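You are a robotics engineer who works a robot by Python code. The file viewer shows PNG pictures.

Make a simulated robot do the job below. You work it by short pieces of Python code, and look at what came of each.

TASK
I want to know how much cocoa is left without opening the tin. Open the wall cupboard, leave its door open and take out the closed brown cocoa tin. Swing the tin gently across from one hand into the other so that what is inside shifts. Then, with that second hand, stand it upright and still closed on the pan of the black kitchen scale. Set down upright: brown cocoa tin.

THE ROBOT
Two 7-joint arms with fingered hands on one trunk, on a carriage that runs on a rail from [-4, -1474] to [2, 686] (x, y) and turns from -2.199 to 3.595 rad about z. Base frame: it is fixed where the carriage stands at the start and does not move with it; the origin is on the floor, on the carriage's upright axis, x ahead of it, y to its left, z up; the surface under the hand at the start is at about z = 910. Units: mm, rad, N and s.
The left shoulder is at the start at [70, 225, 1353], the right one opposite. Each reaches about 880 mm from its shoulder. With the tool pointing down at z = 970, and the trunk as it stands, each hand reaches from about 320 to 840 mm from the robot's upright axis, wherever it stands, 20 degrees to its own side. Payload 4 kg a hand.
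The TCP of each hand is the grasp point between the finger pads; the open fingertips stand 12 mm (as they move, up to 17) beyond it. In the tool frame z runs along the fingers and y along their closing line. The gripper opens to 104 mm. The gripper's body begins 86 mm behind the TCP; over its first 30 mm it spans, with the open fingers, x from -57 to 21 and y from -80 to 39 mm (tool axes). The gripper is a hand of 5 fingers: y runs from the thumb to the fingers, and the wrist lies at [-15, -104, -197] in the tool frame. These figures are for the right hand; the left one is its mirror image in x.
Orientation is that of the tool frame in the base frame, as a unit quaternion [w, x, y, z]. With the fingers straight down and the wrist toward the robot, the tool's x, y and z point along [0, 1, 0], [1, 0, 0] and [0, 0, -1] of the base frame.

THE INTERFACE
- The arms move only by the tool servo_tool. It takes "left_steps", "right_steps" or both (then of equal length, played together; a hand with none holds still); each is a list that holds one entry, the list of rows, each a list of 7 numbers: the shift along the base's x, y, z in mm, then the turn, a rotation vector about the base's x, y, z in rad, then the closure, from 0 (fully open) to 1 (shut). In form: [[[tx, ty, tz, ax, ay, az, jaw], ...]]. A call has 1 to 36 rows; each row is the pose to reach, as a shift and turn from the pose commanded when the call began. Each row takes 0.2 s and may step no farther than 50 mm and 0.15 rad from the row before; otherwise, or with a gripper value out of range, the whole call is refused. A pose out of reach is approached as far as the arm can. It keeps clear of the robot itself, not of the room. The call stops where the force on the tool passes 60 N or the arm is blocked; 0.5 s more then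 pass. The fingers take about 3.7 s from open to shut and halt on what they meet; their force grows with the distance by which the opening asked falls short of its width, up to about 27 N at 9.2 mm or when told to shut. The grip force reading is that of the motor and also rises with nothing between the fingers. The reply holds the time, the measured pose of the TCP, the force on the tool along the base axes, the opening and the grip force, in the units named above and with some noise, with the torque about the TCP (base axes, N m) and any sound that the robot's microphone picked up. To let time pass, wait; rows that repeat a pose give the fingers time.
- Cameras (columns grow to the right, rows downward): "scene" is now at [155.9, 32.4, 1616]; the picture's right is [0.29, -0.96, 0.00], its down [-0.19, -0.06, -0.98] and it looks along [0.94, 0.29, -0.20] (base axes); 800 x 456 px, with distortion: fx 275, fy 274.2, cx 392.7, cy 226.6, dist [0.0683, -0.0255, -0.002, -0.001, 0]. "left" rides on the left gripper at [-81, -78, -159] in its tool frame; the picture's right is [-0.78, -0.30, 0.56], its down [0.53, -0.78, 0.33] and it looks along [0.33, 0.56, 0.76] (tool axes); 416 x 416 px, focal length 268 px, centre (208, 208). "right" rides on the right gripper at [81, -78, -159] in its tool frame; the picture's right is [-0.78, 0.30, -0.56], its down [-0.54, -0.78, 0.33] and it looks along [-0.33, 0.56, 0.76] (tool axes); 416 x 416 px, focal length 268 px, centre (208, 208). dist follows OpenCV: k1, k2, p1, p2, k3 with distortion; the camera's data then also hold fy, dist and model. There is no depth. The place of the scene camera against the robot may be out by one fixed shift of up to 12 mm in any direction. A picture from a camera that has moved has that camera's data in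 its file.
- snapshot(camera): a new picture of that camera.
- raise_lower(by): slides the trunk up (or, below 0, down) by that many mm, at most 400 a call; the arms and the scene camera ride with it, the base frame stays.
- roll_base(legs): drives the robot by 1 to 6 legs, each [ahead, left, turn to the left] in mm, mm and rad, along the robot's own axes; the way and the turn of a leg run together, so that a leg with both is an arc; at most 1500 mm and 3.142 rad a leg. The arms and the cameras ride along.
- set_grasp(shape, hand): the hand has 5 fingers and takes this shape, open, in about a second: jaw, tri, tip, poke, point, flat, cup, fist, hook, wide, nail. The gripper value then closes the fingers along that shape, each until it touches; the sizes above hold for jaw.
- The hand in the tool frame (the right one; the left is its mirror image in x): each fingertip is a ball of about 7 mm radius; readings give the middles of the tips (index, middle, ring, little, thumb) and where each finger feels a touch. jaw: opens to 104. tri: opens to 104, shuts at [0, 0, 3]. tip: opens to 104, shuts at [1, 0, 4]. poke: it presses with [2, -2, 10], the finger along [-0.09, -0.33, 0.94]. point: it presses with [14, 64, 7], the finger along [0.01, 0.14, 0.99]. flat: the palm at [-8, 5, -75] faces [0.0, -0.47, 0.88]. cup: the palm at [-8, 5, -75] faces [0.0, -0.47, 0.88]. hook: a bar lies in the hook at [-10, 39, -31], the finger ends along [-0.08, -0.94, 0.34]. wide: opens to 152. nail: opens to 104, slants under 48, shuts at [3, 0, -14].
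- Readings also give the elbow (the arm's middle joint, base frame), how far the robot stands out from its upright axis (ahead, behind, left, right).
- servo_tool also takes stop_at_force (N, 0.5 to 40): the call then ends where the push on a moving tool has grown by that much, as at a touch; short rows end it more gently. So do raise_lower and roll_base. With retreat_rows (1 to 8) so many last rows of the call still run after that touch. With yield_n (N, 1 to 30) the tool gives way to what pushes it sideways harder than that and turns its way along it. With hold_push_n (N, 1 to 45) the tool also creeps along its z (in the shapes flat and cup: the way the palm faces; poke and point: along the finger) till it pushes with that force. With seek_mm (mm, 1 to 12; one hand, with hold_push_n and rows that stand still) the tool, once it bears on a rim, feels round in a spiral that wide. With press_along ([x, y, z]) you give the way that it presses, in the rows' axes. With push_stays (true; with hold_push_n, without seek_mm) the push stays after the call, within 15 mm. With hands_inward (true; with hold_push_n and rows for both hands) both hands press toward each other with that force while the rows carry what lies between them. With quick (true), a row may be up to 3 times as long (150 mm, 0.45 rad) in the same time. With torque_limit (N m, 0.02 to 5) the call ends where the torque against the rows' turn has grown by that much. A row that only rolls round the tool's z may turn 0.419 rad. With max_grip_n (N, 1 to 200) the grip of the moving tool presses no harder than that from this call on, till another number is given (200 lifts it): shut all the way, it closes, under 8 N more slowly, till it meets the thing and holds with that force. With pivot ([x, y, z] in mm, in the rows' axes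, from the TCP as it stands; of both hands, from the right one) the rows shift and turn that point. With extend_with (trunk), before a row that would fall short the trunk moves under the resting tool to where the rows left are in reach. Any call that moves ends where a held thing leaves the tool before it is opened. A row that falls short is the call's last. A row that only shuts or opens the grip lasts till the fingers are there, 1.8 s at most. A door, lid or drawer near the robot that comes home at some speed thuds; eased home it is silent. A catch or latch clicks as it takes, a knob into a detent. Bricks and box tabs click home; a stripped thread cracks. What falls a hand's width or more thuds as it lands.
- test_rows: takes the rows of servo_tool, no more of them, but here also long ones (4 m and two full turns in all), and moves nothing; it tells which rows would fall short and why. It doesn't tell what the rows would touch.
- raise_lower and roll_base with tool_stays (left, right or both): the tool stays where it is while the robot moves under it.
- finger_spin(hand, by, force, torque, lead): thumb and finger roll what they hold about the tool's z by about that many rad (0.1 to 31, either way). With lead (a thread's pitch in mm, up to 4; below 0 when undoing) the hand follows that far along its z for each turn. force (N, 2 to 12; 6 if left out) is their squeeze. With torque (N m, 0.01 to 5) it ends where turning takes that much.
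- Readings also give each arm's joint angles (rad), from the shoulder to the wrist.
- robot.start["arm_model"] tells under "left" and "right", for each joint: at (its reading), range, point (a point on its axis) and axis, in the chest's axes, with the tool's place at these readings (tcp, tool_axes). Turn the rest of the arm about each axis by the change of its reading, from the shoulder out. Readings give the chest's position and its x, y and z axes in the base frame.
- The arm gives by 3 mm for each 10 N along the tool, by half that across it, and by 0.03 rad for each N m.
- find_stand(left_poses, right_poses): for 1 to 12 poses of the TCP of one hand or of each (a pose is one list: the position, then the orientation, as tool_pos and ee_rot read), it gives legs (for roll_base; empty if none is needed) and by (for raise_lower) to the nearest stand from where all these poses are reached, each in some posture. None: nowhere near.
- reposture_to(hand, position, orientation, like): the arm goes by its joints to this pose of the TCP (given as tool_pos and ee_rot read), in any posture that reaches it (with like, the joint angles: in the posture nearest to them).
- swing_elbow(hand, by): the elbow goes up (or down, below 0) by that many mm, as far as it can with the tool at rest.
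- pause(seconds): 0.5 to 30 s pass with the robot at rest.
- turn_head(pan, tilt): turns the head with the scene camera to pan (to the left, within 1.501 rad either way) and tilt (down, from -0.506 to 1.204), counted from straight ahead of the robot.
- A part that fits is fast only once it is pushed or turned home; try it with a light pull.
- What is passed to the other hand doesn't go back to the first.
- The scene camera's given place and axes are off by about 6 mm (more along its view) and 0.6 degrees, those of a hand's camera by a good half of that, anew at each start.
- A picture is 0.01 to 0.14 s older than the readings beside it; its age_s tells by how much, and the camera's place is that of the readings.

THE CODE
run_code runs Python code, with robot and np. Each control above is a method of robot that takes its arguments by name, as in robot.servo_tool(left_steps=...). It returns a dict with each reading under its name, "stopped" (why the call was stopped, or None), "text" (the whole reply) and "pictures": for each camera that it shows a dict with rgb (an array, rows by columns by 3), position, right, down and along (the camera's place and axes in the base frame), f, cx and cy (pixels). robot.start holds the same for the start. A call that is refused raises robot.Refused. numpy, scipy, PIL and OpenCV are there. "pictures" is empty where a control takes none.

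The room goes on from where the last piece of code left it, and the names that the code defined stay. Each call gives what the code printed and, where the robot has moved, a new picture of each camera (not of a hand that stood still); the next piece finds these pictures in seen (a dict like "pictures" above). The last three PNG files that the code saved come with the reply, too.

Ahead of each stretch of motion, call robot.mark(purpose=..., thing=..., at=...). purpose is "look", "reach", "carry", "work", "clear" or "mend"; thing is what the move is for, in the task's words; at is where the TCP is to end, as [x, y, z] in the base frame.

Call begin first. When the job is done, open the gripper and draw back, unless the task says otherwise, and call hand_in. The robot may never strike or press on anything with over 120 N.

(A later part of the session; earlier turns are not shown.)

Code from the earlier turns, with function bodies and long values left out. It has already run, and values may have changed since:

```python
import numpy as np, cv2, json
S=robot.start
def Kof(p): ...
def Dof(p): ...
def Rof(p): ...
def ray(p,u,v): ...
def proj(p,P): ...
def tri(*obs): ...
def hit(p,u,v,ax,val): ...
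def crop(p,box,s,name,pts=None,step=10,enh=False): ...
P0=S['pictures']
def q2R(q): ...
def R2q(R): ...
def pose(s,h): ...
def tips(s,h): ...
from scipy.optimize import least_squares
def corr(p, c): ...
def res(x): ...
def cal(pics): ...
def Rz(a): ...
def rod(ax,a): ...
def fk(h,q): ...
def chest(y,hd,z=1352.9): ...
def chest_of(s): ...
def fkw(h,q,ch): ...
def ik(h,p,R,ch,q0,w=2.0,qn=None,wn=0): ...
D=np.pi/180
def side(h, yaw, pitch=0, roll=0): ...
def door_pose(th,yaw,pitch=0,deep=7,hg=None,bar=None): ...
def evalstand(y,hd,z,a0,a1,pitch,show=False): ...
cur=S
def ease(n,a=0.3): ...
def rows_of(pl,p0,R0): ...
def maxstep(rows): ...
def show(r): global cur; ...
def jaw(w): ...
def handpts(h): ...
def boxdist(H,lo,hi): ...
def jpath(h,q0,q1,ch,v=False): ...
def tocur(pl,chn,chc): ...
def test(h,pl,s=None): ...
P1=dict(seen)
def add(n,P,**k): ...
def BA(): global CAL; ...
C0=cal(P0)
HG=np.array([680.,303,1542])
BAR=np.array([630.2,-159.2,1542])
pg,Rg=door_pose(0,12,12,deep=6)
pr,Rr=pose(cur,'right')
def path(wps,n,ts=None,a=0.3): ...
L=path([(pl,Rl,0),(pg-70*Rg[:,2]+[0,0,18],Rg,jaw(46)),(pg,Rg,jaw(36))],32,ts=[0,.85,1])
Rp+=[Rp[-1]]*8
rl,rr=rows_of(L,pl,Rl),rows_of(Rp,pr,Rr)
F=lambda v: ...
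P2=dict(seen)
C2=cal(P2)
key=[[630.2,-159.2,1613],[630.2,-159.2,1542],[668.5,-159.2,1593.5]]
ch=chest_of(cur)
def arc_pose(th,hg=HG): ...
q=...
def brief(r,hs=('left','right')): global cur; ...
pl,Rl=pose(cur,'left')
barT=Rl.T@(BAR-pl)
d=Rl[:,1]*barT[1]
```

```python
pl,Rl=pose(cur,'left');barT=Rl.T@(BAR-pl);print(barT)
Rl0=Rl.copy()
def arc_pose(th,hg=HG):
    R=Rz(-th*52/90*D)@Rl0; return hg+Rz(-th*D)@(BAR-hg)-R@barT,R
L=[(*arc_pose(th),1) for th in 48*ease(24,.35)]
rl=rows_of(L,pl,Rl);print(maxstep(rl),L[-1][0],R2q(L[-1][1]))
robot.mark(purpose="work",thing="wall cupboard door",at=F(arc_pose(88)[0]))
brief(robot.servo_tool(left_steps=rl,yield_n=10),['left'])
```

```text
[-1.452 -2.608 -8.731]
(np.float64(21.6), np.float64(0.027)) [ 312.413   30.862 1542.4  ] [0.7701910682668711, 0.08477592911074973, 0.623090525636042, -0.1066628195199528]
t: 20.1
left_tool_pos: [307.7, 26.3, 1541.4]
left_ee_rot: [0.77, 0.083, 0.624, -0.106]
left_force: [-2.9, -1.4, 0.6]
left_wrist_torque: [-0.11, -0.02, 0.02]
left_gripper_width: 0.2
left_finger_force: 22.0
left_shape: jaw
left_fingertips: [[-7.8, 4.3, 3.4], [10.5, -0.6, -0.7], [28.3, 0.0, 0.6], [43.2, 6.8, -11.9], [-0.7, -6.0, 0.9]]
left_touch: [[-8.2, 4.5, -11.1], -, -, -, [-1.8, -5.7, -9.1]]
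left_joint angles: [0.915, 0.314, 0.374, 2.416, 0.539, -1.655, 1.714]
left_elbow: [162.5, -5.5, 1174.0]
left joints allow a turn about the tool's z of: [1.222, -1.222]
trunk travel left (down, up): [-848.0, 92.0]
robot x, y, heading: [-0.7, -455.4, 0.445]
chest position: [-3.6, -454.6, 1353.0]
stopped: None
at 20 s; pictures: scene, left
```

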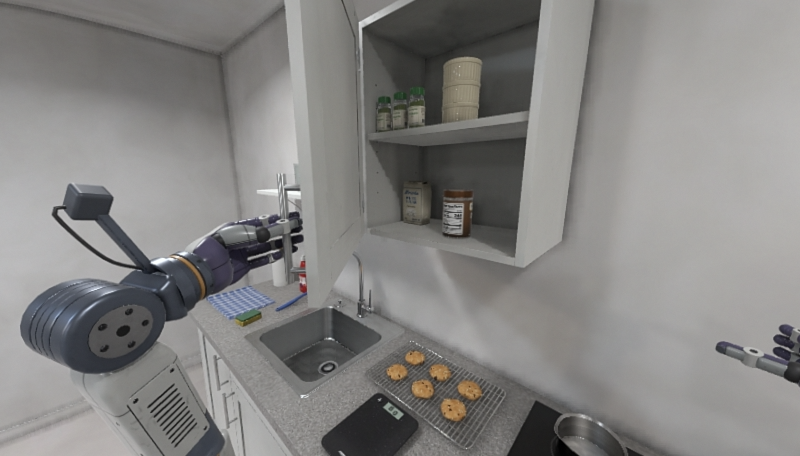

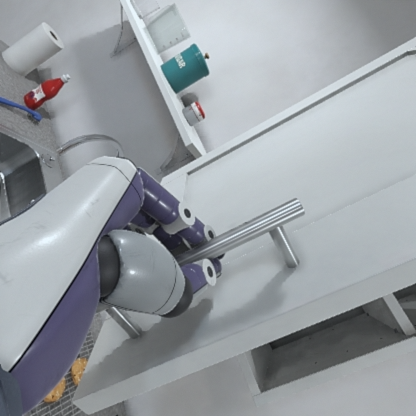

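```python
P3=dict(seen);C3=cal(P3)
pl,Rl=pose(cur,'left');B1=pl+Rl@barT;print(B1)
from scipy.optimize import brentq
for hy in(295,305,315):
    hx=brentq(lambda x:np.hypot(B1[0]-x,B1[1]-hy)-np.hypot(BAR[0]-x,BAR[1]-hy),600,760);print(hx,hy)
print('bar top',tri((C3['scene'],281.5,174),(C3['left'],300,206)))
print('hinge side',hit(C3['scene'],362,234,2,1420))
hy=305;hx=brentq(lambda x:np.hypot(B1[0]-x,B1[1]-hy)-np.hypot(BAR[0]-x,BAR[1]-hy),600,760)
HG2=np.array([hx,hy,B1[2]])
def arc2(dt):
    R=Rz(-dt*.6*D)@Rl; return HG2+Rz(-dt*D)@(B1-HG2)-R@barT,R
for e in(38,42,45):
    L=[(*arc2(t),1) for t in e*ease(20,.35)];print(e,L[-1][0],test('left',L))
crop(C3['scene'],(350,150,540,290),6,'a.png',step=20)
```

```text
[ 298.483   26.143 1541.018]
666.3412275410614 295
671.928615372344 305
677.5160032036266 315
bar top (array([ 297.235,   27.981, 1613.986]), [0.7, 0.7])
hinge side [ 664.809  282.796 1420.   ]
38 [ 214.526  311.747 1541.4  ] every row is in reach
42 [ 216.219  343.87  1541.4  ] every row is in reach
45 [ 218.965  367.84  1541.4  ] every row is in reach
at 20 s; pictures: scene, a.png
```

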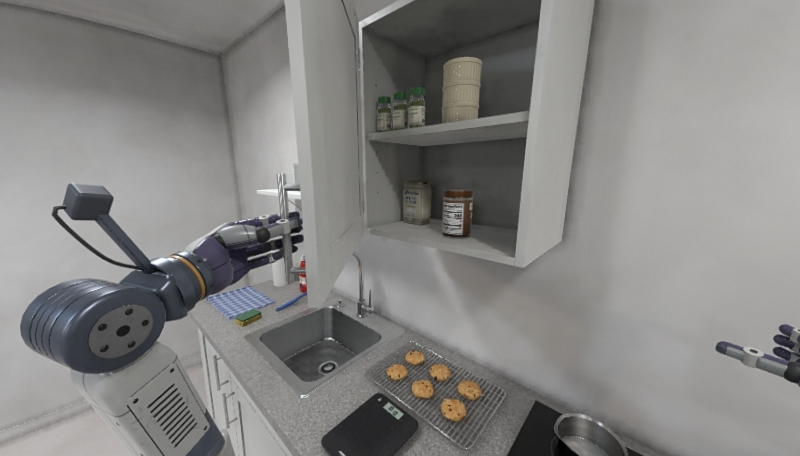

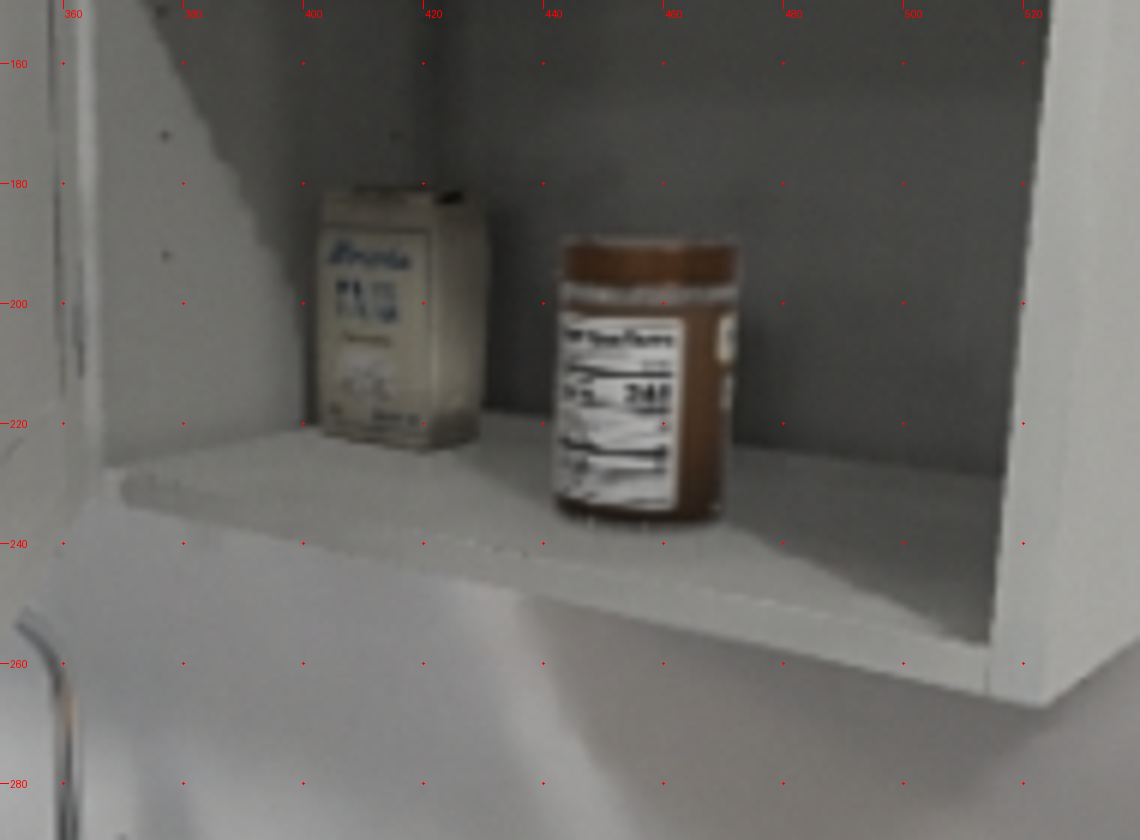

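```python
L=[(*arc2(t),1) for t in 40*ease(20,.35)]
rl=rows_of(L,pl,Rl);print(maxstep(rl),L[-1][0])
robot.mark(purpose="work",thing="wall cupboard door",at=F(L[-1][0]))
brief(robot.servo_tool(left_steps=rl,yield_n=10),['left'])
```

```text
(np.float64(21.6), np.float64(0.028)) [ 215.091  327.824 1541.4  ]
t: 24.5
left_tool_pos: [218.2, 330.3, 1541.5]
left_ee_rot: [0.73, 0.212, 0.593, -0.265]
left_force: [1.4, 0.1, 0.9]
left_wrist_torque: [-0.09, 0.06, -0.06]
left_gripper_width: 0.2
left_finger_force: 21.6
left_shape: jaw
left_fingertips: [[-7.8, 4.3, 3.4], [10.5, -0.6, -0.7], [28.3, 0.0, 0.6], [43.2, 6.8, -11.9], [-1.0, -4.8, 0.0]]
left_touch: [[-10.0, 4.7, -12.9], -, -, -, [-0.7, -5.0, -8.3]]
left_joint angles: [1.286, 0.848, 0.654, 0.93, 1.283, -1.644, 0.803]
left_elbow: [44.1, 108.7, 1306.6]
left joints allow a turn about the tool's z of: [1.222, -0.873]
trunk travel left (down, up): [-848.0, 92.0]
robot x, y, heading: [-0.7, -455.4, 0.445]
chest position: [-1.6, -454.6, 1352.7]
stopped: None
at 25 s; pictures: scene, left
```

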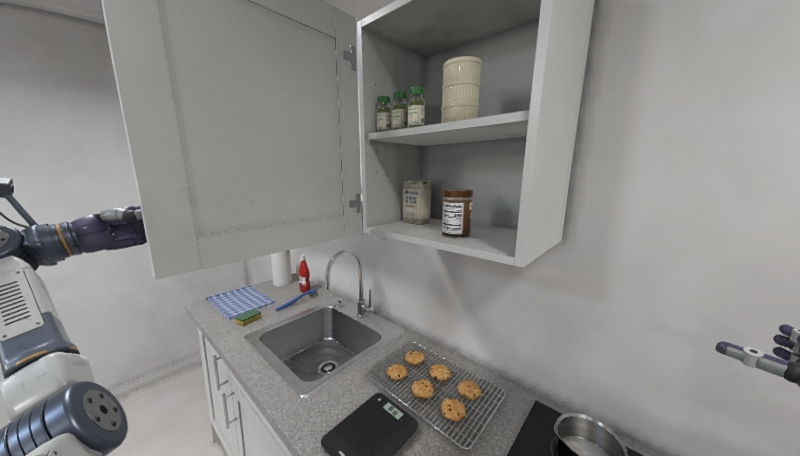

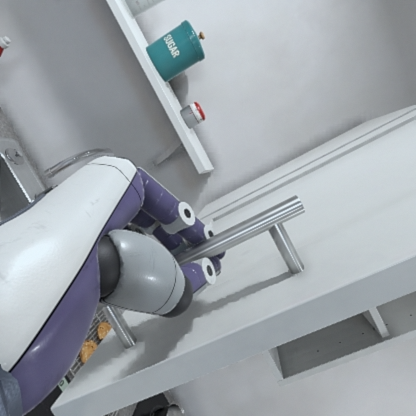

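```python
def avgshot(c,n=6):
    ps=[robot.snapshot(camera=c)['pictures'][c] for _ in range(n)]
    p=dict(ps[-1]);p['rgb']=np.mean([q['rgb'] for q in ps],0).round().astype(np.uint8)
    for k in('position','right','down','along'):p[k]=np.mean([q[k] for q in ps],0)
    return p
P4={'scene':avgshot('scene',3),'left':seen['left']};C4=cal(P4);s=C4['scene']
crop(s,(425,178,495,248),14,'a.png',enh=True)
crop(s,(310,380,430,456),9,'b.png')
print('floor front R',hit(s,514.5,257,0,688),hit(s,514,265,0,688),'L',hit(s,369,228,0,688),hit(s,369,233,0,688))
print('shelf',hit(s,528,112,0,700),hit(s,528,121,0,700),hit(s,369,133,0,700),hit(s,369,139,0,700))
print('tin front',hit(s,455.5,237,2,1438))
print('door corner',hit(s,156,278,2,1420),hit(s,152,276,2,1420))
```

```text
floor front R [ 688.    -179.672 1437.407] [ 688.    -180.016 1419.835] L [ 688.     272.972 1436.777] [ 688.     273.528 1420.145]
shelf [ 700.    -174.725 1723.818] [ 700.    -176.436 1707.569] [ 700.     275.429 1727.937] [ 700.     276.109 1710.86 ]
tin front [ 760.108    1.126 1438.   ]
door corner [ 172.114  289.124 1420.   ] [ 169.011  307.617 1420.   ]
at 25 s; pictures: a.png, b.png
```

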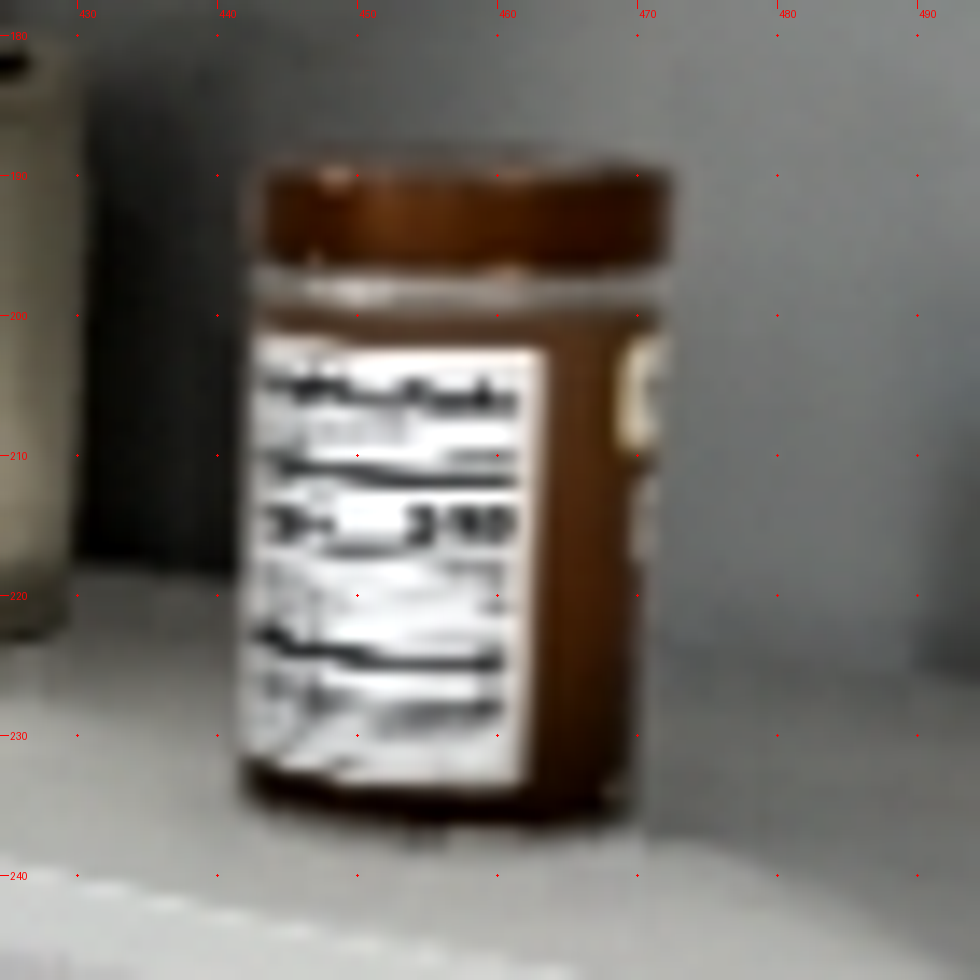

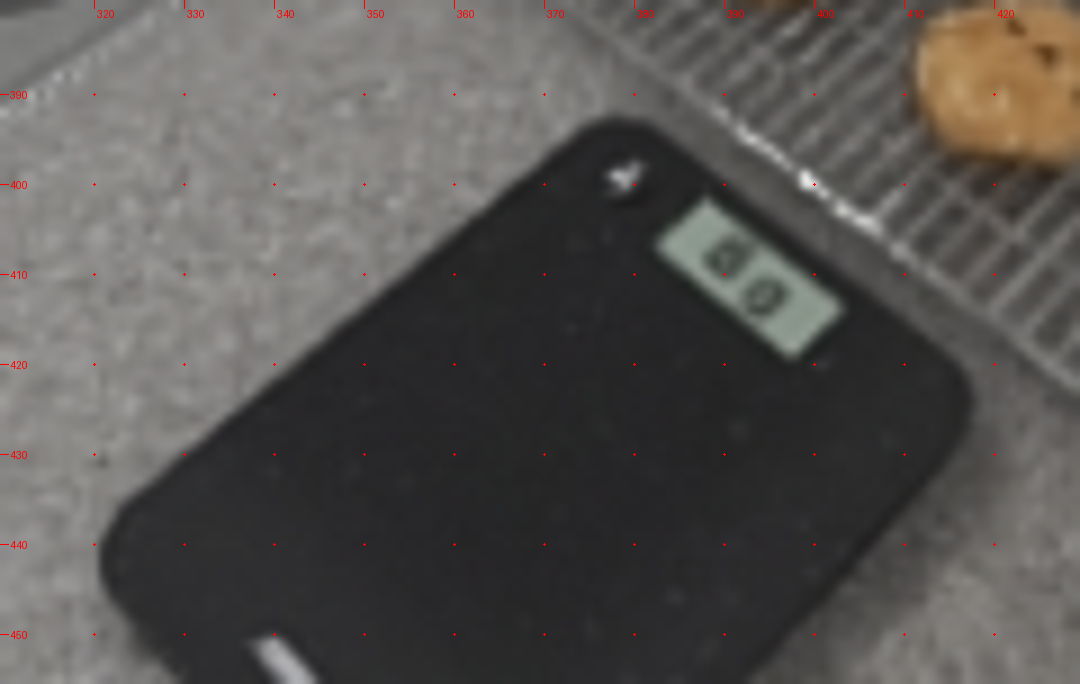

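```python
def sil(p,c,r,z0,z1,n=60):
    a=np.linspace(0,2*np.pi,n);return np.vstack([proj(p,np.c_[c[0]+r*np.cos(a),c[1]+r*np.sin(a),np.full(n,z)]) for z in(z0,z1)])
def edge_res(p,uv,c,ax=np.array([0,0,1.])):
    o,d=ray(p,*uv);n=np.cross(d,ax);n/=np.linalg.norm(n);return abs(n@(np.array(c)-o))
def f1(x):
    c=[x[0],x[1],1437];r=[edge_res(s,uv,c)-x[2] for uv in[(441.6,230),(442.3,205),(470,230),(471.7,203)]]
    r.append(np.linalg.norm(hit(s,455.5,237,2,1437)[:2]-x[:2])-x[2]);return r
x=least_squares(f1,[795,20,41]).x;print(x)
fr=hit(s,455.5,237,2,1437)
for v in(189.7,196.7,199.5):print(v,hit(s,457.5,v,0,fr[0]))
print('bag',hit(s,402.5,221.5,2,1437),hit(s,420,224.5,2,1437),hit(s,429,222.5,2,1437))
print('display',[tri((s,*a),(C0['left'],*b)) for a,b in[((388,401.3),(329.5,241.5)),((382.2,406.8),(334.5,249)),((397.8,419.7),(352.8,239.3)),((403.6,413.8),(347.5,232))]])
p0,R0=pose(S,'right')
for n,a,b in[('DIP',(631.7,125.7),(219.5,185)),('PIP',(637.7,102),(235,178.7)),('thumb IP',(705,97.7),(179,335)),('thumb ring',(712,55),(222,320)),('thumb ball',(704,28),(255,288))]:
    P,e=tri((C0['scene'],*a),(C0['right'],*b));print(n,R0.T@(P-p0),e)
crop(P3['scene'],(130,160,330,320),6,'a.png',step=20)
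crop(P0['scene'],(610,0,800,160),6,'b.png',step=20)
crop(P1['left'],(245,195,325,285),10,'c.png',enh=(15,70))
```

```text
[798.036  23.383  39.802]
189.7 [ 763.73     3.493 1566.521]
196.7 [ 763.73     2.529 1548.019]
199.5 [ 763.73     2.144 1540.567]
bag [ 845.062  266.539 1437.   ] [ 841.891  185.02  1437.   ] [ 891.929  183.488 1437.   ]
display [(array([632.365, 138.17 , 920.64 ]), [1.4, 1.4]), (array([603.756, 136.832, 922.182]), [0.3, 0.3]), (array([603.504,  73.347, 923.058]), [0.4, 0.4]), (array([631.711,  74.365, 921.11 ]), [1.7, 1.7])]
DIP [ 13.652  53.452 -11.705] [0.0, 0.0]
PIP [ 15.466  44.796 -35.894] [0.2, 0.2]
thumb IP [  8.672 -54.351 -18.436] [0.3, 0.3]
thumb ring [  6.586 -46.804 -51.699] [0.8, 0.8]
thumb ball [ 10.712 -36.471 -75.483] [1.6, 1.6]
at 25 s; pictures: a.png, b.png, c.png
```

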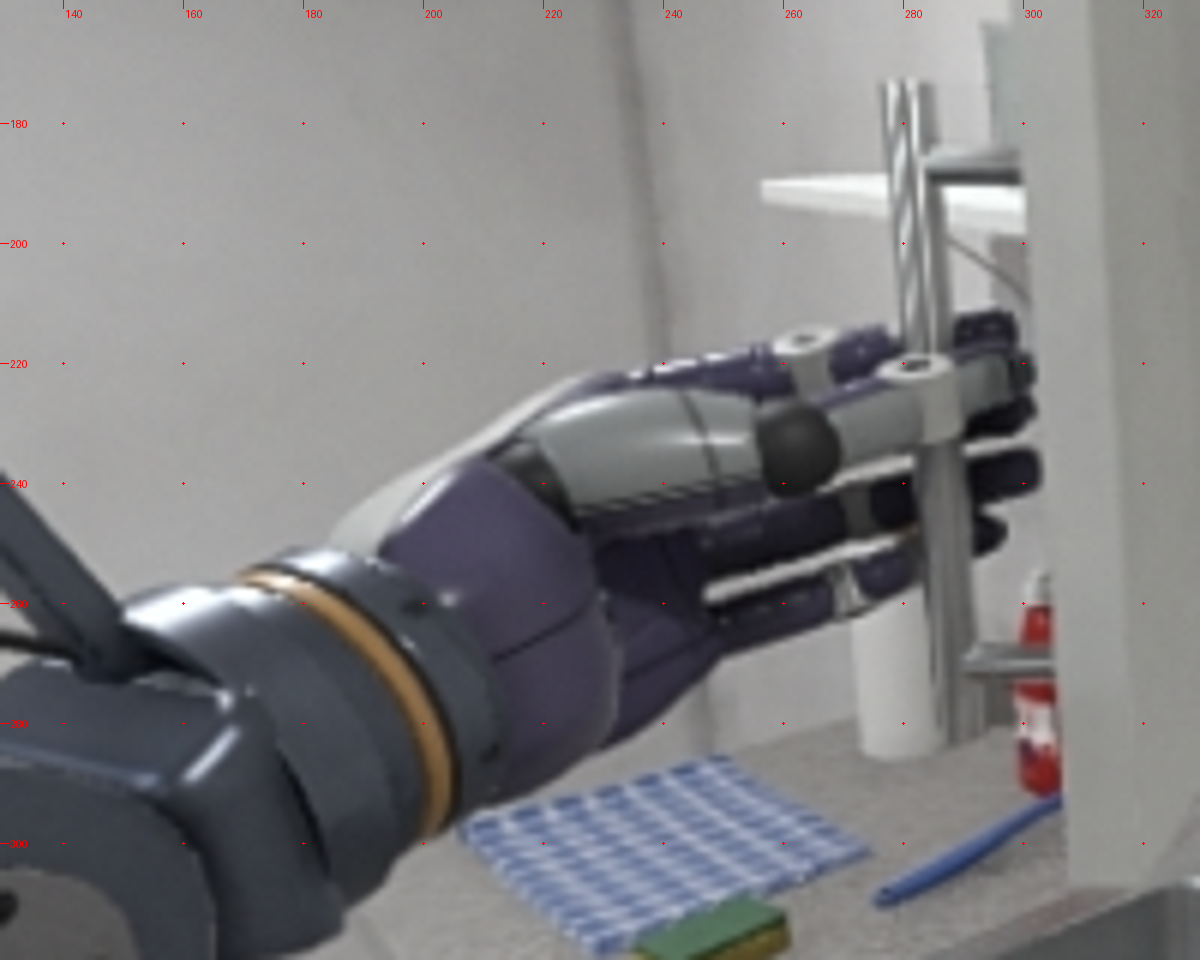

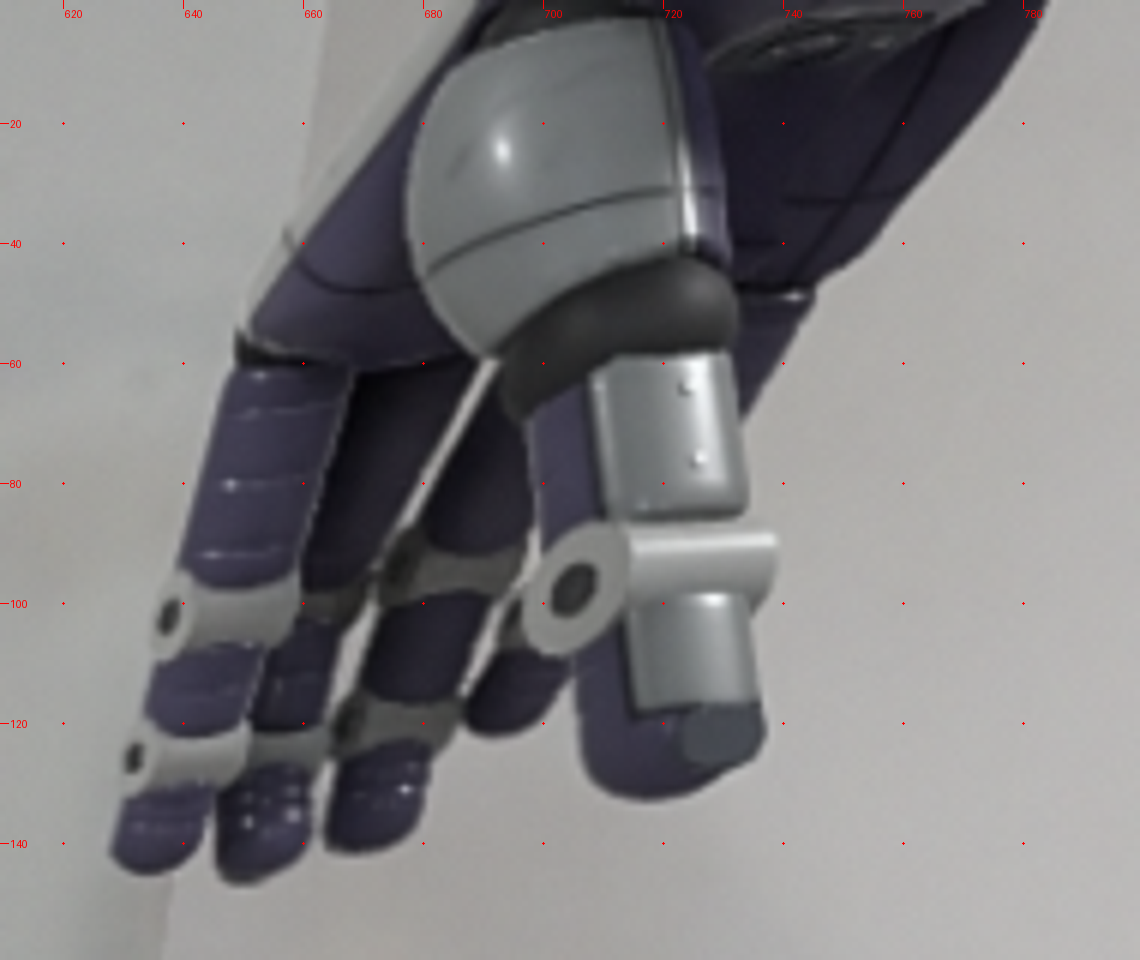

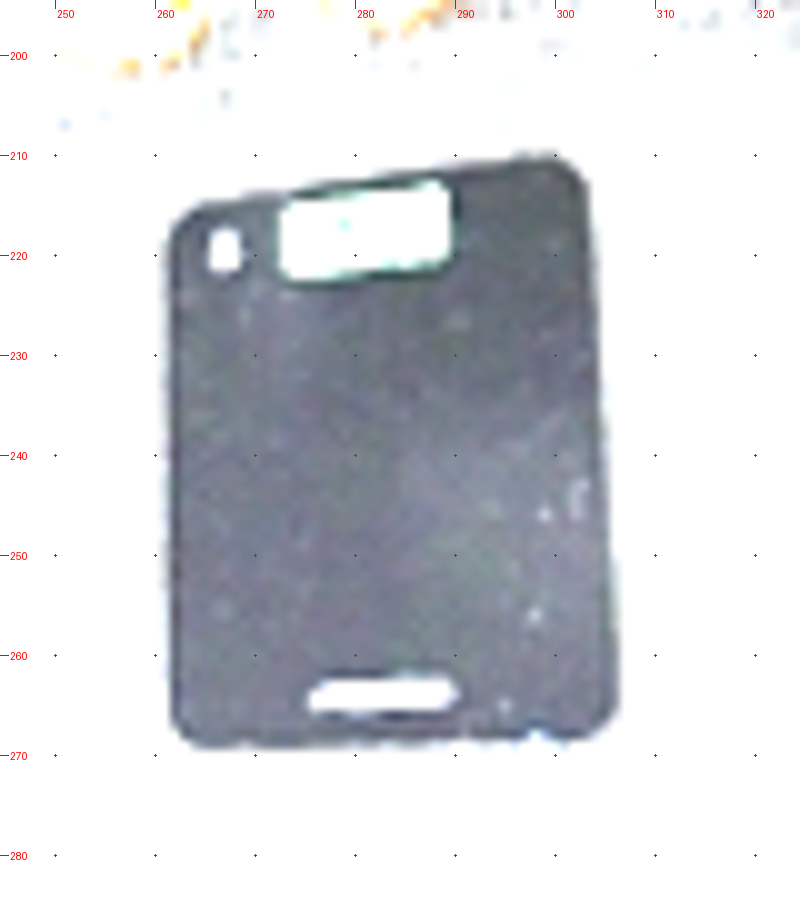

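```python
TIN=np.array([798.,23.4,1437])
ch=chest_of(cur);DY=325;chN=(ch[0]+[0,DY,0],ch[1])
pl,Rl=pose(cur,'left');pr,Rr=pose(cur,'right')
Rgr=side('right',32,-8);pgr=TIN+[0,0,58]
u=np.array([np.cos(32*D),np.sin(32*D),0])
preR=pgr-235*u+[0,0,20]
HO=np.array([480.,110,1130]) # tin base at hand-over
Rlh=side('left',-35,-15)
zl=Rl[:,2]*[1,1,0];zl/=np.linalg.norm(zl);print(np.degrees(np.arctan2(zl[1],zl[0])))
readyL=HO+[0,0,84]-110*Rlh[:,2]
j0=jaw(28)
Lw=[(pl+2*Rl[:,1],Rl,j0),(pl+2*Rl[:,1]-36*zl+[0,0,-6],Rl,j0),([150,352,1465],side('left',-35,10),j0),([165,275,1340],side('left',-25,3),.55),(readyL-[0,DY,0],Rlh,0)]
Lm=path(Lw,26,ts=[0,.09,.25,.48,1],a=.25)
L=[(pl+2*Rl[:,1]*k/5,Rl,j0) for k in range(1,6)]+Lm
Rm=path([(pr,Rr,0),(preR-[0,DY,0],Rgr,0)],20)
Rp=[(pr,Rr,0)]*11+Rm
rl,rr=rows_of(L,pl,Rl),rows_of(Rp,pr,Rr)
print(maxstep(rl),maxstep(rr),readyL,preR)
print(robot.test_rows(left_steps=rl,right_steps=rr)['text'])
fut=[(pgr,Rgr,0),(pgr+[0,0,20],Rgr,0),(preR,Rgr,0),([560,-170,1300],side('right',50,-8),0),([500,-20,1160],side('right',70,-8),0),(HO+[0,0,58],side('right',85,-8),0)]
print(test('right',Rm+tocur(fut,chN,ch)))
q=np.array(cur['left_joint angles'])
for p,R,j in Lm[::2]:
    q,e=ik('left',p,R,ch,q);print(p.round(),q,round(e,1),fkw('left',q,ch)[2][[3,5]].round().tolist())
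```

```text
-39.62377486098317
(np.float64(52.1), np.float64(0.054)) (np.float64(9.4), np.float64(0.029)) [ 392.964  170.944 1242.47 ] [ 598.709 -101.131 1515.   ]
left hand would fall short: row 28, 29, 30, 31 (row 28: joint 4 at its end (1 is at the shoulder); short by 45.0 mm and 0.035 rad; the last pose is in reach with the trunk moved by 50.0 mm; with extend_with the robot looks for a place from which the rows are in reach)
left fingertips at the last pose, as now bent (base frame): [[400.0, -155.0, 1249.0], [390.0, -154.0, 1232.0], [387.0, -150.0, 1216.0], [378.0, -136.0, 1204.0], [390.0, -159.0, 1244.0]]
right fingertips at the last pose, as now bent (base frame): [[634.0, -473.0, 1522.0], [633.0, -475.0, 1505.0], [628.0, -478.0, 1488.0], [609.0, -488.0, 1476.0], [570.0, -375.0, 1516.0]]
right hand would fall short: row 24, 25, 26 (row 24: joint 4, 7 at its end (1 is at the shoulder); short by 113.0 mm and 0.157 rad; another posture of the arm reaches the last pose; with extend_with the robot looks for a place from which the rows are in reach)
[ 218.  334. 1541.] [ 1.304  0.857  0.643  0.897  1.281 -1.64   0.786] 0.0 [[41.0, 108.0, 1312.0], [5.0, 375.0, 1487.0]]
[ 204.  348. 1539.] [ 1.358  0.906  0.619  0.785  1.279 -1.649  0.726] 0.0 [[27.0, 112.0, 1326.0], [-9.0, 389.0, 1485.0]]
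[ 180.  355. 1527.] [ 1.327  0.944  0.655  0.768  1.293 -1.679  0.702] 0.0 [[13.0, 114.0, 1322.0], [-33.0, 394.0, 1473.0]]
[ 153.  353. 1482.] [ 1.111  0.919  0.85   0.925  1.294 -1.716  0.701] 0.0 [[7.0, 108.0, 1278.0], [-63.0, 381.0, 1431.0]]
[ 151.  343. 1430.] [ 0.92   0.815  1.012  1.125  1.261 -1.718  0.694] 0.0 [[18.0, 91.0, 1228.0], [-67.0, 356.0, 1386.0]]
[ 158.  309. 1373.] [ 0.743  0.637  1.143  1.425  1.212 -1.72   0.71 ] 0.0 [[37.0, 53.0, 1165.0], [-63.0, 303.0, 1339.0]]
[ 167.  266. 1334.] [ 0.637  0.493  1.194  1.65   1.193 -1.74   0.721] 0.0 [[50.0, 16.0, 1124.0], [-55.0, 254.0, 1311.0]]
[ 187.  213. 1307.] [ 0.563  0.351  1.195  1.856  1.179 -1.757  0.74 ] 0.0 [[63.0, -26.0, 1092.0], [-36.0, 203.0, 1294.0]]
[ 218.  148. 1283.] [ 0.492  0.175  1.148  2.079  1.135 -1.753  0.754] 0.0 [[79.0, -81.0, 1064.0], [-5.0, 140.0, 1281.0]]
[ 261.   70. 1264.] [ 0.416 -0.033  1.029  2.295  1.031 -1.722  0.751] 0.0 [[95.0, -153.0, 1045.0], [37.0, 67.0, 1272.0]]
[ 312.  -18. 1250.] [ 0.325 -0.265  0.795  2.466  0.821 -1.66   0.716] 0.0 [[105.0, -238.0, 1043.0], [89.0, -12.0, 1270.0]]
[ 360.  -99. 1244.] [ 0.199 -0.401  0.455  2.513  0.582 -1.535  0.712] 4.7 [[91.0, -299.0, 1046.0], [142.0, -77.0, 1271.0]]
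[ 389. -148. 1242.] [ 0.116 -0.401  0.188  2.513  0.402 -1.436  0.796] 2.9 [[71.0, -314.0, 1043.0], [172.0, -120.0, 1277.0]]
at 25 s; pictures: scene
```

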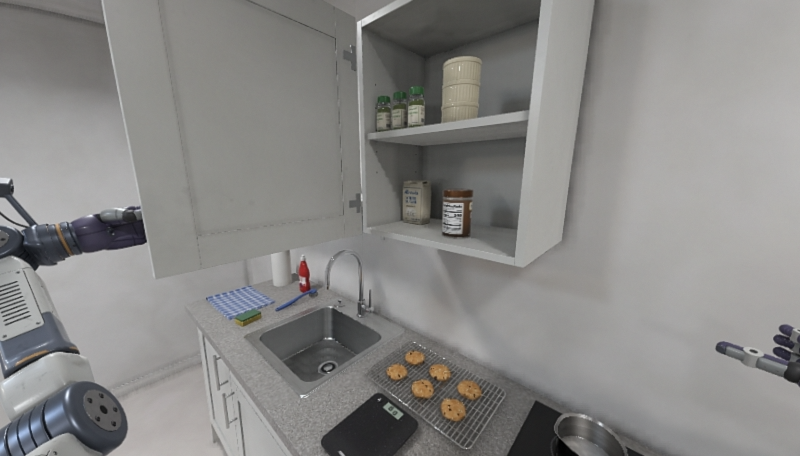

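```python
HO=np.array([545.,120,1090])
readyL=HO+[0,0,84]-110*np.array([np.cos(-35*D),np.sin(-35*D),-.1])
Lw[-1]=(readyL-[0,DY,0],Rlh,0)
Lm=path(Lw,31,ts=[0,.09,.24,.45,1],a=.22)
L=[(pl+2*Rl[:,1]*k/5,Rl,j0) for k in range(1,6)]+Lm
rl=rows_of(L,pl,Rl);print(maxstep(rl),readyL,test('left',L))
PAN=np.array([508.,105,928])
print(test('left',Lm+tocur([(HO+[0,0,84],Rlh,0),(PAN+[0,0,84],Rlh,0),(PAN+[0,0,84]-110*Rlh[:,2],Rlh,0)],chN,ch)))
q0=np.array(cur['right_joint angles'])
for j2 in(0,.2,.4):
    q1,e=ik('right',preR,Rgr,chN,np.array([1.1,j2,-.4,2.2,-.3,-1.6,2.1]),w=.1,qn=np.array([0,j2,0,0,0,0,0]),wn=np.array([0,5,0,0,0,0,0]))
    print(q1,e,jpath('right',q0,q1,ch),fkw('right',q1,ch)[2][3])
    q=q1
    for p,R,j in [(pgr,Rgr,0),(preR,Rgr,0),([600,-170,1300],side('right',50,-8),0),([570,-20,1130],side('right',70,-8),0),(HO+[0,0,58],side('right',85,-8),0)]:
        q,e=ik('right',p,R,chN,q);print('   ',q,round(e,1),fkw('right',q,chN)[2][3].round())
```

```text
(np.float64(43.8), np.float64(0.048)) [ 454.893  183.093 1185.   ] every row is in reach
every row is in reach
[ 1.103  0.    -0.258  2.201 -0.649 -1.939  1.581] 4.3709248414211494e-05 (42, 192) [ 437.92  -488.857 1216.511]
    [ 1.229 -0.045 -0.251  1.341 -0.629 -1.343  2.004] 0.0 [ 444. -144. 1257.]
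    [ 1.103  0.001 -0.258  2.201 -0.649 -1.939  1.582] 0.0 [ 438. -164. 1217.]
    [ 0.213  0.092  0.219  2.512  0.016 -1.28   1.521] 0.1 [ 255. -296. 1026.]
    [-0.094  0.056 -0.081  2.15   0.082 -0.592  1.461] 0.0 [ 155. -323. 1013.]
    [ 0.145 -0.003 -0.305  1.952  0.153 -0.634  1.394] 0.0 [ 217. -267. 1019.]
[ 1.136  0.11  -0.326  2.201 -0.553 -2.007  1.69 ] 0.028068972710003744 (41, 192) [ 456.049 -520.15  1227.058]
    [ 1.251  0.025 -0.348  1.341 -0.549 -1.386  2.07 ] 0.0 [ 456. -163. 1263.]
    [ 1.136  0.11  -0.326  2.201 -0.553 -2.007  1.69 ] 0.0 [ 456. -195. 1227.]
    [ 0.19   0.206  0.174  2.512  0.009 -1.279  1.649] 0.1 [ 264. -333. 1030.]
    [-0.086  0.13  -0.127  2.15   0.002 -0.588  1.603] 0.0 [ 168. -344. 1015.]
    [ 0.17   0.069 -0.361  1.952  0.093 -0.625  1.529] 0.0 [ 234. -285. 1021.]
[ 1.136  0.111 -0.326  2.201 -0.552 -2.007  1.691] 0.0902652340621207 (41, 192) [ 456.138 -520.39  1227.064]
    [ 1.251  0.026 -0.349  1.341 -0.548 -1.387  2.071] 0.0 [ 456. -163. 1264.]
    [ 1.136  0.11  -0.326  2.201 -0.553 -2.007  1.69 ] 0.0 [ 456. -195. 1227.]
    [ 0.19   0.206  0.174  2.512  0.009 -1.279  1.649] 0.1 [ 264. -333. 1030.]
    [-0.086  0.13  -0.127  2.15   0.002 -0.588  1.603] 0.0 [ 168. -344. 1015.]
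    [ 0.17   0.069 -0.361  1.952  0.093 -0.625  1.529] 0.0 [ 234. -285. 1021.]
at 25 s; pictures: scene
```

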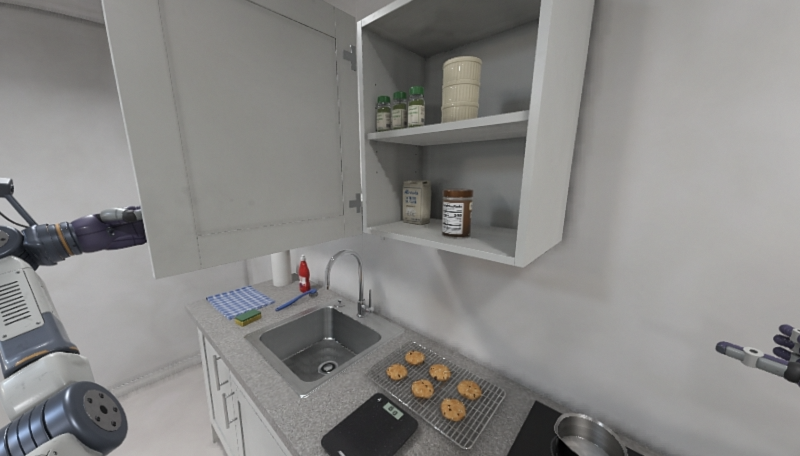

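```python
for DY in(220,270):
    chN=(ch[0]+[0,DY,0],ch[1])
    q1,e=ik('right',preR,Rgr,chN,np.array([1.1,0,-.4,2.2,-.3,-1.6,2.1]),w=.1,qn=np.array([0,-.1,0,0,0,0,0]),wn=np.array([0,5,0,0,0,0,0]))
    print(DY,q1,e,jpath('right',q0,q1,ch),fkw('right',q1,ch)[2][3])
    q=q1
    for p,R,j in [(pgr,Rgr,0),(preR,Rgr,0),([600,-150,1330],side('right',55,-8),0),([570,-20,1130],side('right',75,-8),0),(HO+[0,0,58],side('right',85,-8),0)]:
        q,e=ik('right',p,R,chN,q);print('   ',q,round(e,1),fkw('right',q,chN)[2][3].round())
    q=np.array([.3,0,.4,2,.6,-1.2,.8])
    for p in(readyL,HO+[0,0,84],PAN+[0,0,84],PAN+[0,0,84]-110*Rlh[:,2]):
        q,e=ik('left',p,Rlh,chN,q);print('  L',q,round(e,1),fkw('left',q,chN)[2][3].round())
```

```text
220 [ 1.155 -0.1   -0.466  1.953 -0.737 -1.908  1.812] 3.797643386725391e-05 (55, 101) [ 425.031 -453.134 1232.726]
    [ 1.408 -0.171 -0.404  0.928 -0.682 -1.292  2.281] 0.1 [ 430. -206. 1317.]
    [ 1.157 -0.097 -0.468  1.953 -0.734 -1.911  1.815] 0.0 [ 426. -234. 1233.]
    [ 0.463  0.201 -0.245  2.361 -0.229 -1.401  1.848] 0.0 [ 336. -393. 1062.]
    [ 0.154  0.177 -0.427  1.956 -0.277 -0.626  1.959] 0.0 [ 243. -424. 1023.]
    [ 0.39  -0.016 -0.584  1.673 -0.247 -0.597  1.909] 0.0 [ 282. -331. 1045.]
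  L [ 0.241 -0.092  0.303  2.086  0.66  -1.181  0.778] 0.0 [  65.   19. 1028.]
  L [ 0.318 -0.265  0.139  1.906  0.417 -1.015  0.778] 0.0 [ 111.  -27. 1046.]
  L [ 0.036 -0.152  0.083  1.709  0.783 -0.615  0.459] 0.0 [  15.  -33. 1017.]
  L [-0.087  0.009  0.216  1.919  0.959 -0.76   0.498] 0.0 [ -48.    1. 1012.]
270 [ 1.106 -0.1   -0.344  2.082 -0.75  -1.886  1.658] 3.8960856949319705e-05 (50, 146) [ 420.883 -457.599 1218.051]
    [ 1.301 -0.13  -0.292  1.152 -0.701 -1.307  2.118] 0.0 [ 434. -171. 1281.]
    [ 1.106 -0.099 -0.344  2.082 -0.749 -1.887  1.658] 0.0 [ 421. -188. 1218.]
    [ 0.384  0.098 -0.007  2.439 -0.096 -1.375  1.61 ] 0.1 [ 303. -325. 1046.]
    [ 0.022  0.121 -0.229  2.052 -0.001 -0.588  1.61 ] 0.0 [ 198. -379. 1015.]
    [ 0.243 -0.052 -0.409  1.817 -0.026 -0.602  1.559] 0.0 [ 237. -292. 1028.]
  L [ 0.167 -0.181  0.207  2.18   0.544 -1.16   0.812] 0.0 [  57.   29. 1025.]
  L [ 0.243 -0.354  0.048  1.964  0.299 -0.983  0.808] 0.0 [ 102.  -16. 1048.]
  L [-0.032 -0.158 -0.054  1.758  0.628 -0.521  0.613] 0.0 [  -4.    3. 1017.]
  L [-0.171  0.031  0.064  1.999  0.817 -0.638  0.648] 0.0 [ -75.   43. 1015.]
at 25 s; pictures: none, as the robot has not moved
```

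```python
DY=270;chN=(ch[0]+[0,DY,0],ch[1])
Lw[-1]=(readyL-[0,DY,0],Rlh,0)
Lm=path(Lw,30,ts=[0,.09,.25,.47,1],a=.22)
L=[(pl+2*Rl[:,1]*k/6,Rl,j0) for k in range(1,7)]+Lm
rl=rows_of(L,pl,Rl);t=test('left',L);print(maxstep(rl),t)
assert t.startswith('every')
robot.mark(purpose="clear",thing="wall cupboard door handle",at=F(L[-1][0]))
brief(robot.servo_tool(left_steps=rl),['left'])
```

```text
(np.float64(43.2), np.float64(0.047)) every row is in reach
t: 33.1
left_tool_pos: [454.4, -85.3, 1185.3]
left_ee_rot: [0.581, 0.242, 0.755, -0.183]
left_force: [0.6, 0.4, 0.7]
left_wrist_torque: [0.0, -0.01, -0.01]
left_gripper_width: 97.6
left_finger_force: 0.0
left_shape: jaw
left_fingertips: [[-5.8, 56.9, 3.7], [10.6, 58.9, 4.5], [28.2, 59.8, 0.9], [42.4, 56.7, -19.1], [-0.4, -58.7, 2.1]]
left_joint angles: [0.129, 0.215, -0.028, 2.178, 0.536, -0.937, 1.216]
left_elbow: [-7.7, -128.8, 1028.3]
left joints allow a turn about the tool's z of: [5.934, -1.92]
trunk travel left (down, up): [-848.0, 92.0]
robot x, y, heading: [-0.7, -455.4, 0.445]
chest position: [-2.0, -454.2, 1352.7]
stopped: None
at 33 s; pictures: scene, left
```

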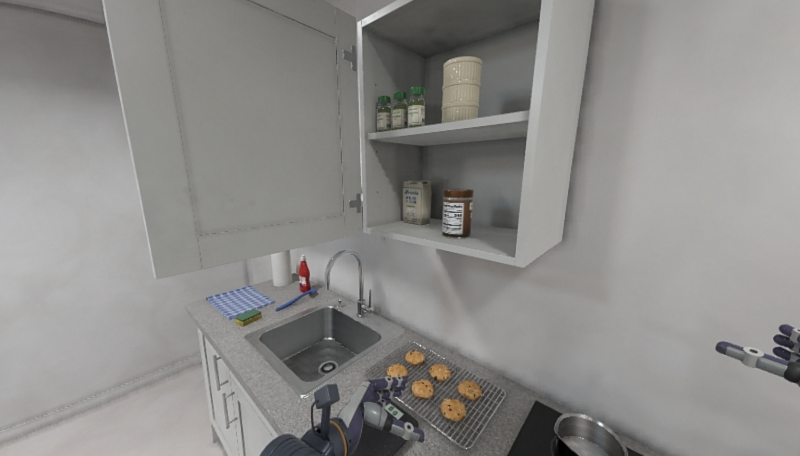

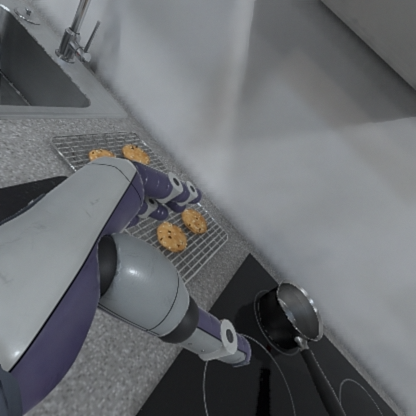

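```python
q1,e=ik('right',preR,Rgr,chN,np.array([1.1,-.1,-.35,2.1,-.7,-1.9,1.66]),w=.1,qn=np.array([0,-.08,0,0,0,0,0]),wn=np.array([0,5,0,0,0,0,0]))
robot.mark(purpose="reach",thing="brown cocoa tin",at=F(pgr))
r=robot.reposture_to(hand='right',position=F(preR-[0,DY,0]),orientation=R2q(Rgr),like=F(q1));brief(r,['right'])
p,R=pose(cur,'right');H=p+handpts('right')@R.T;print(H.max(0))
assert r['stopped'] is None and H[:,0].max()<660
hd=cur['robot x, y, heading'][2];v=Rz(-hd)@np.array([0.75,DY,0])
brief(robot.roll_base(legs=[[float(v[0]),float(v[1]),0]]))
```

```text
t: 37.1
right_tool_pos: [598.5, -370.6, 1514.7]
right_ee_rot: [-0.18, 0.726, 0.209, 0.63]
right_force: [0.3, 0.7, -0.2]
right_wrist_torque: [0.0, -0.01, 0.0]
right_gripper_width: 103.6
right_finger_force: 0.1
right_shape: jaw
right_fingertips: [[5.5, 57.7, 3.4], [-11.2, 59.3, 4.1], [-27.7, 59.0, -0.3], [-43.3, 56.7, -18.8], [-0.6, -58.8, 1.8]]
right_joint angles: [2.075, 0.656, -1.543, 2.086, 0.599, -2.0, 3.007]
right_elbow: [464.9, -692.1, 1489.2]
trunk travel left (down, up): [-848.0, 92.0]
robot x, y, heading: [-0.7, -455.4, 0.445]
chest position: [-1.2, -454.3, 1353.7]
stopped: None
[ 650.665 -304.81  1636.007]
t: 40.1
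left_tool_pos: [454.4, 180.8, 1185.7]
left_ee_rot: [0.581, 0.24, 0.757, -0.181]
left_force: [0.9, -0.6, 0.3]
left_wrist_torque: [0.01, 0.02, 0.0]
left_gripper_width: 97.6
left_finger_force: 0.0
left_shape: jaw
left_fingertips: [[-5.8, 56.9, 3.7], [10.6, 58.9, 4.5], [28.2, 59.8, 0.9], [42.4, 56.7, -19.1], [-0.4, -58.7, 2.1]]
left_joint angles: [0.129, 0.211, -0.026, 2.18, 0.536, -0.941, 1.215]
left_elbow: [-9.3, 135.7, 1025.9]
right_tool_pos: [599.3, -103.5, 1516.5]
right_ee_rot: [-0.182, 0.725, 0.211, 0.63]
right_force: [-0.5, 0.2, -0.4]
right_wrist_torque: [-0.02, 0.01, -0.04]
right_gripper_width: 103.6
right_finger_force: 0.0
right_shape: jaw
right_fingertips: [[5.5, 57.7, 3.4], [-11.2, 59.3, 4.1], [-27.7, 59.0, -0.3], [-43.3, 56.7, -18.8], [-0.6, -58.8, 1.8]]
right_joint angles: [2.073, 0.656, -1.539, 2.086, 0.599, -1.998, 3.007]
right_elbow: [463.2, -426.7, 1489.5]
trunk travel left (down, up): [-848.0, 92.0]
robot x, y, heading: [0.1, -188.9, 0.451]
chest position: [-0.3, -188.9, 1352.4]
stopped: None
at 40 s; pictures: scene, right, left
```

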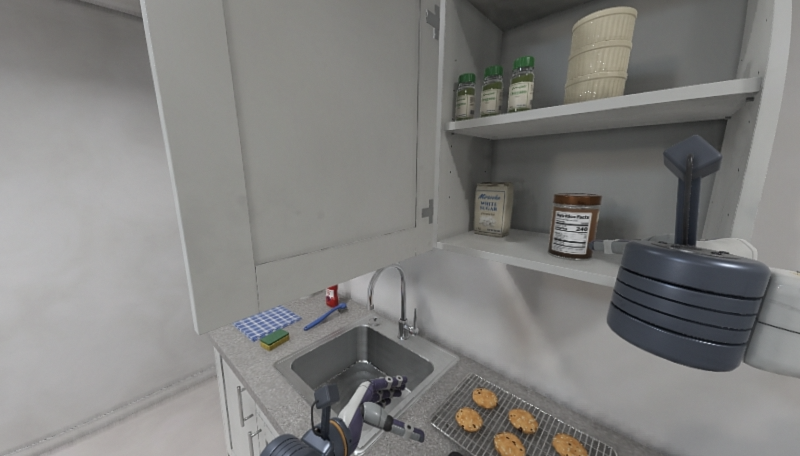

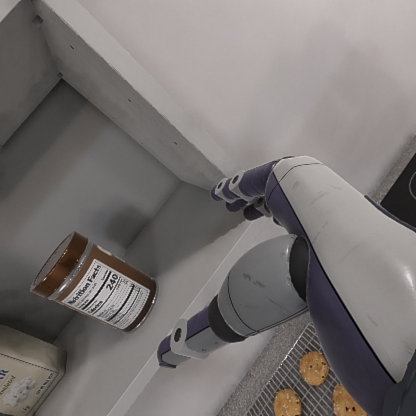

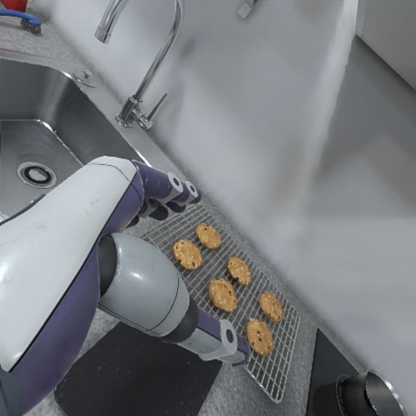

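```python
P5=dict(seen);P5['right']=avgshot('right',4);P5['scene']=avgshot('scene',3);C5=cal(P5)
crop(C5['right'],(20,220,170,340),7,'a.png',pts=sil(C5['right'],TIN,39.8,1437,1566.5,40))
crop(C5['scene'],(535,182,615,268),11,'b.png',pts=sil(C5['scene'],TIN,39.8,1437,1566.5,30))
print(hit(C5['scene'],615,278,0,688),hit(C5['scene'],615,289,0,688),hit(C5['scene'],500,252.5,0,688))
crop(C5['right'],(80,200,280,416),4,'c.png',step=20,pts=proj(C5['right'],[[688,y,z] for y in range(-180,120,20) for z in(1437,1420)]))
```

```text
[ 688.     -71.518 1435.854] [ 688.     -73.738 1416.748] [ 688.     120.154 1440.779]
at 46 s; pictures: a.png, b.png, c.png
```

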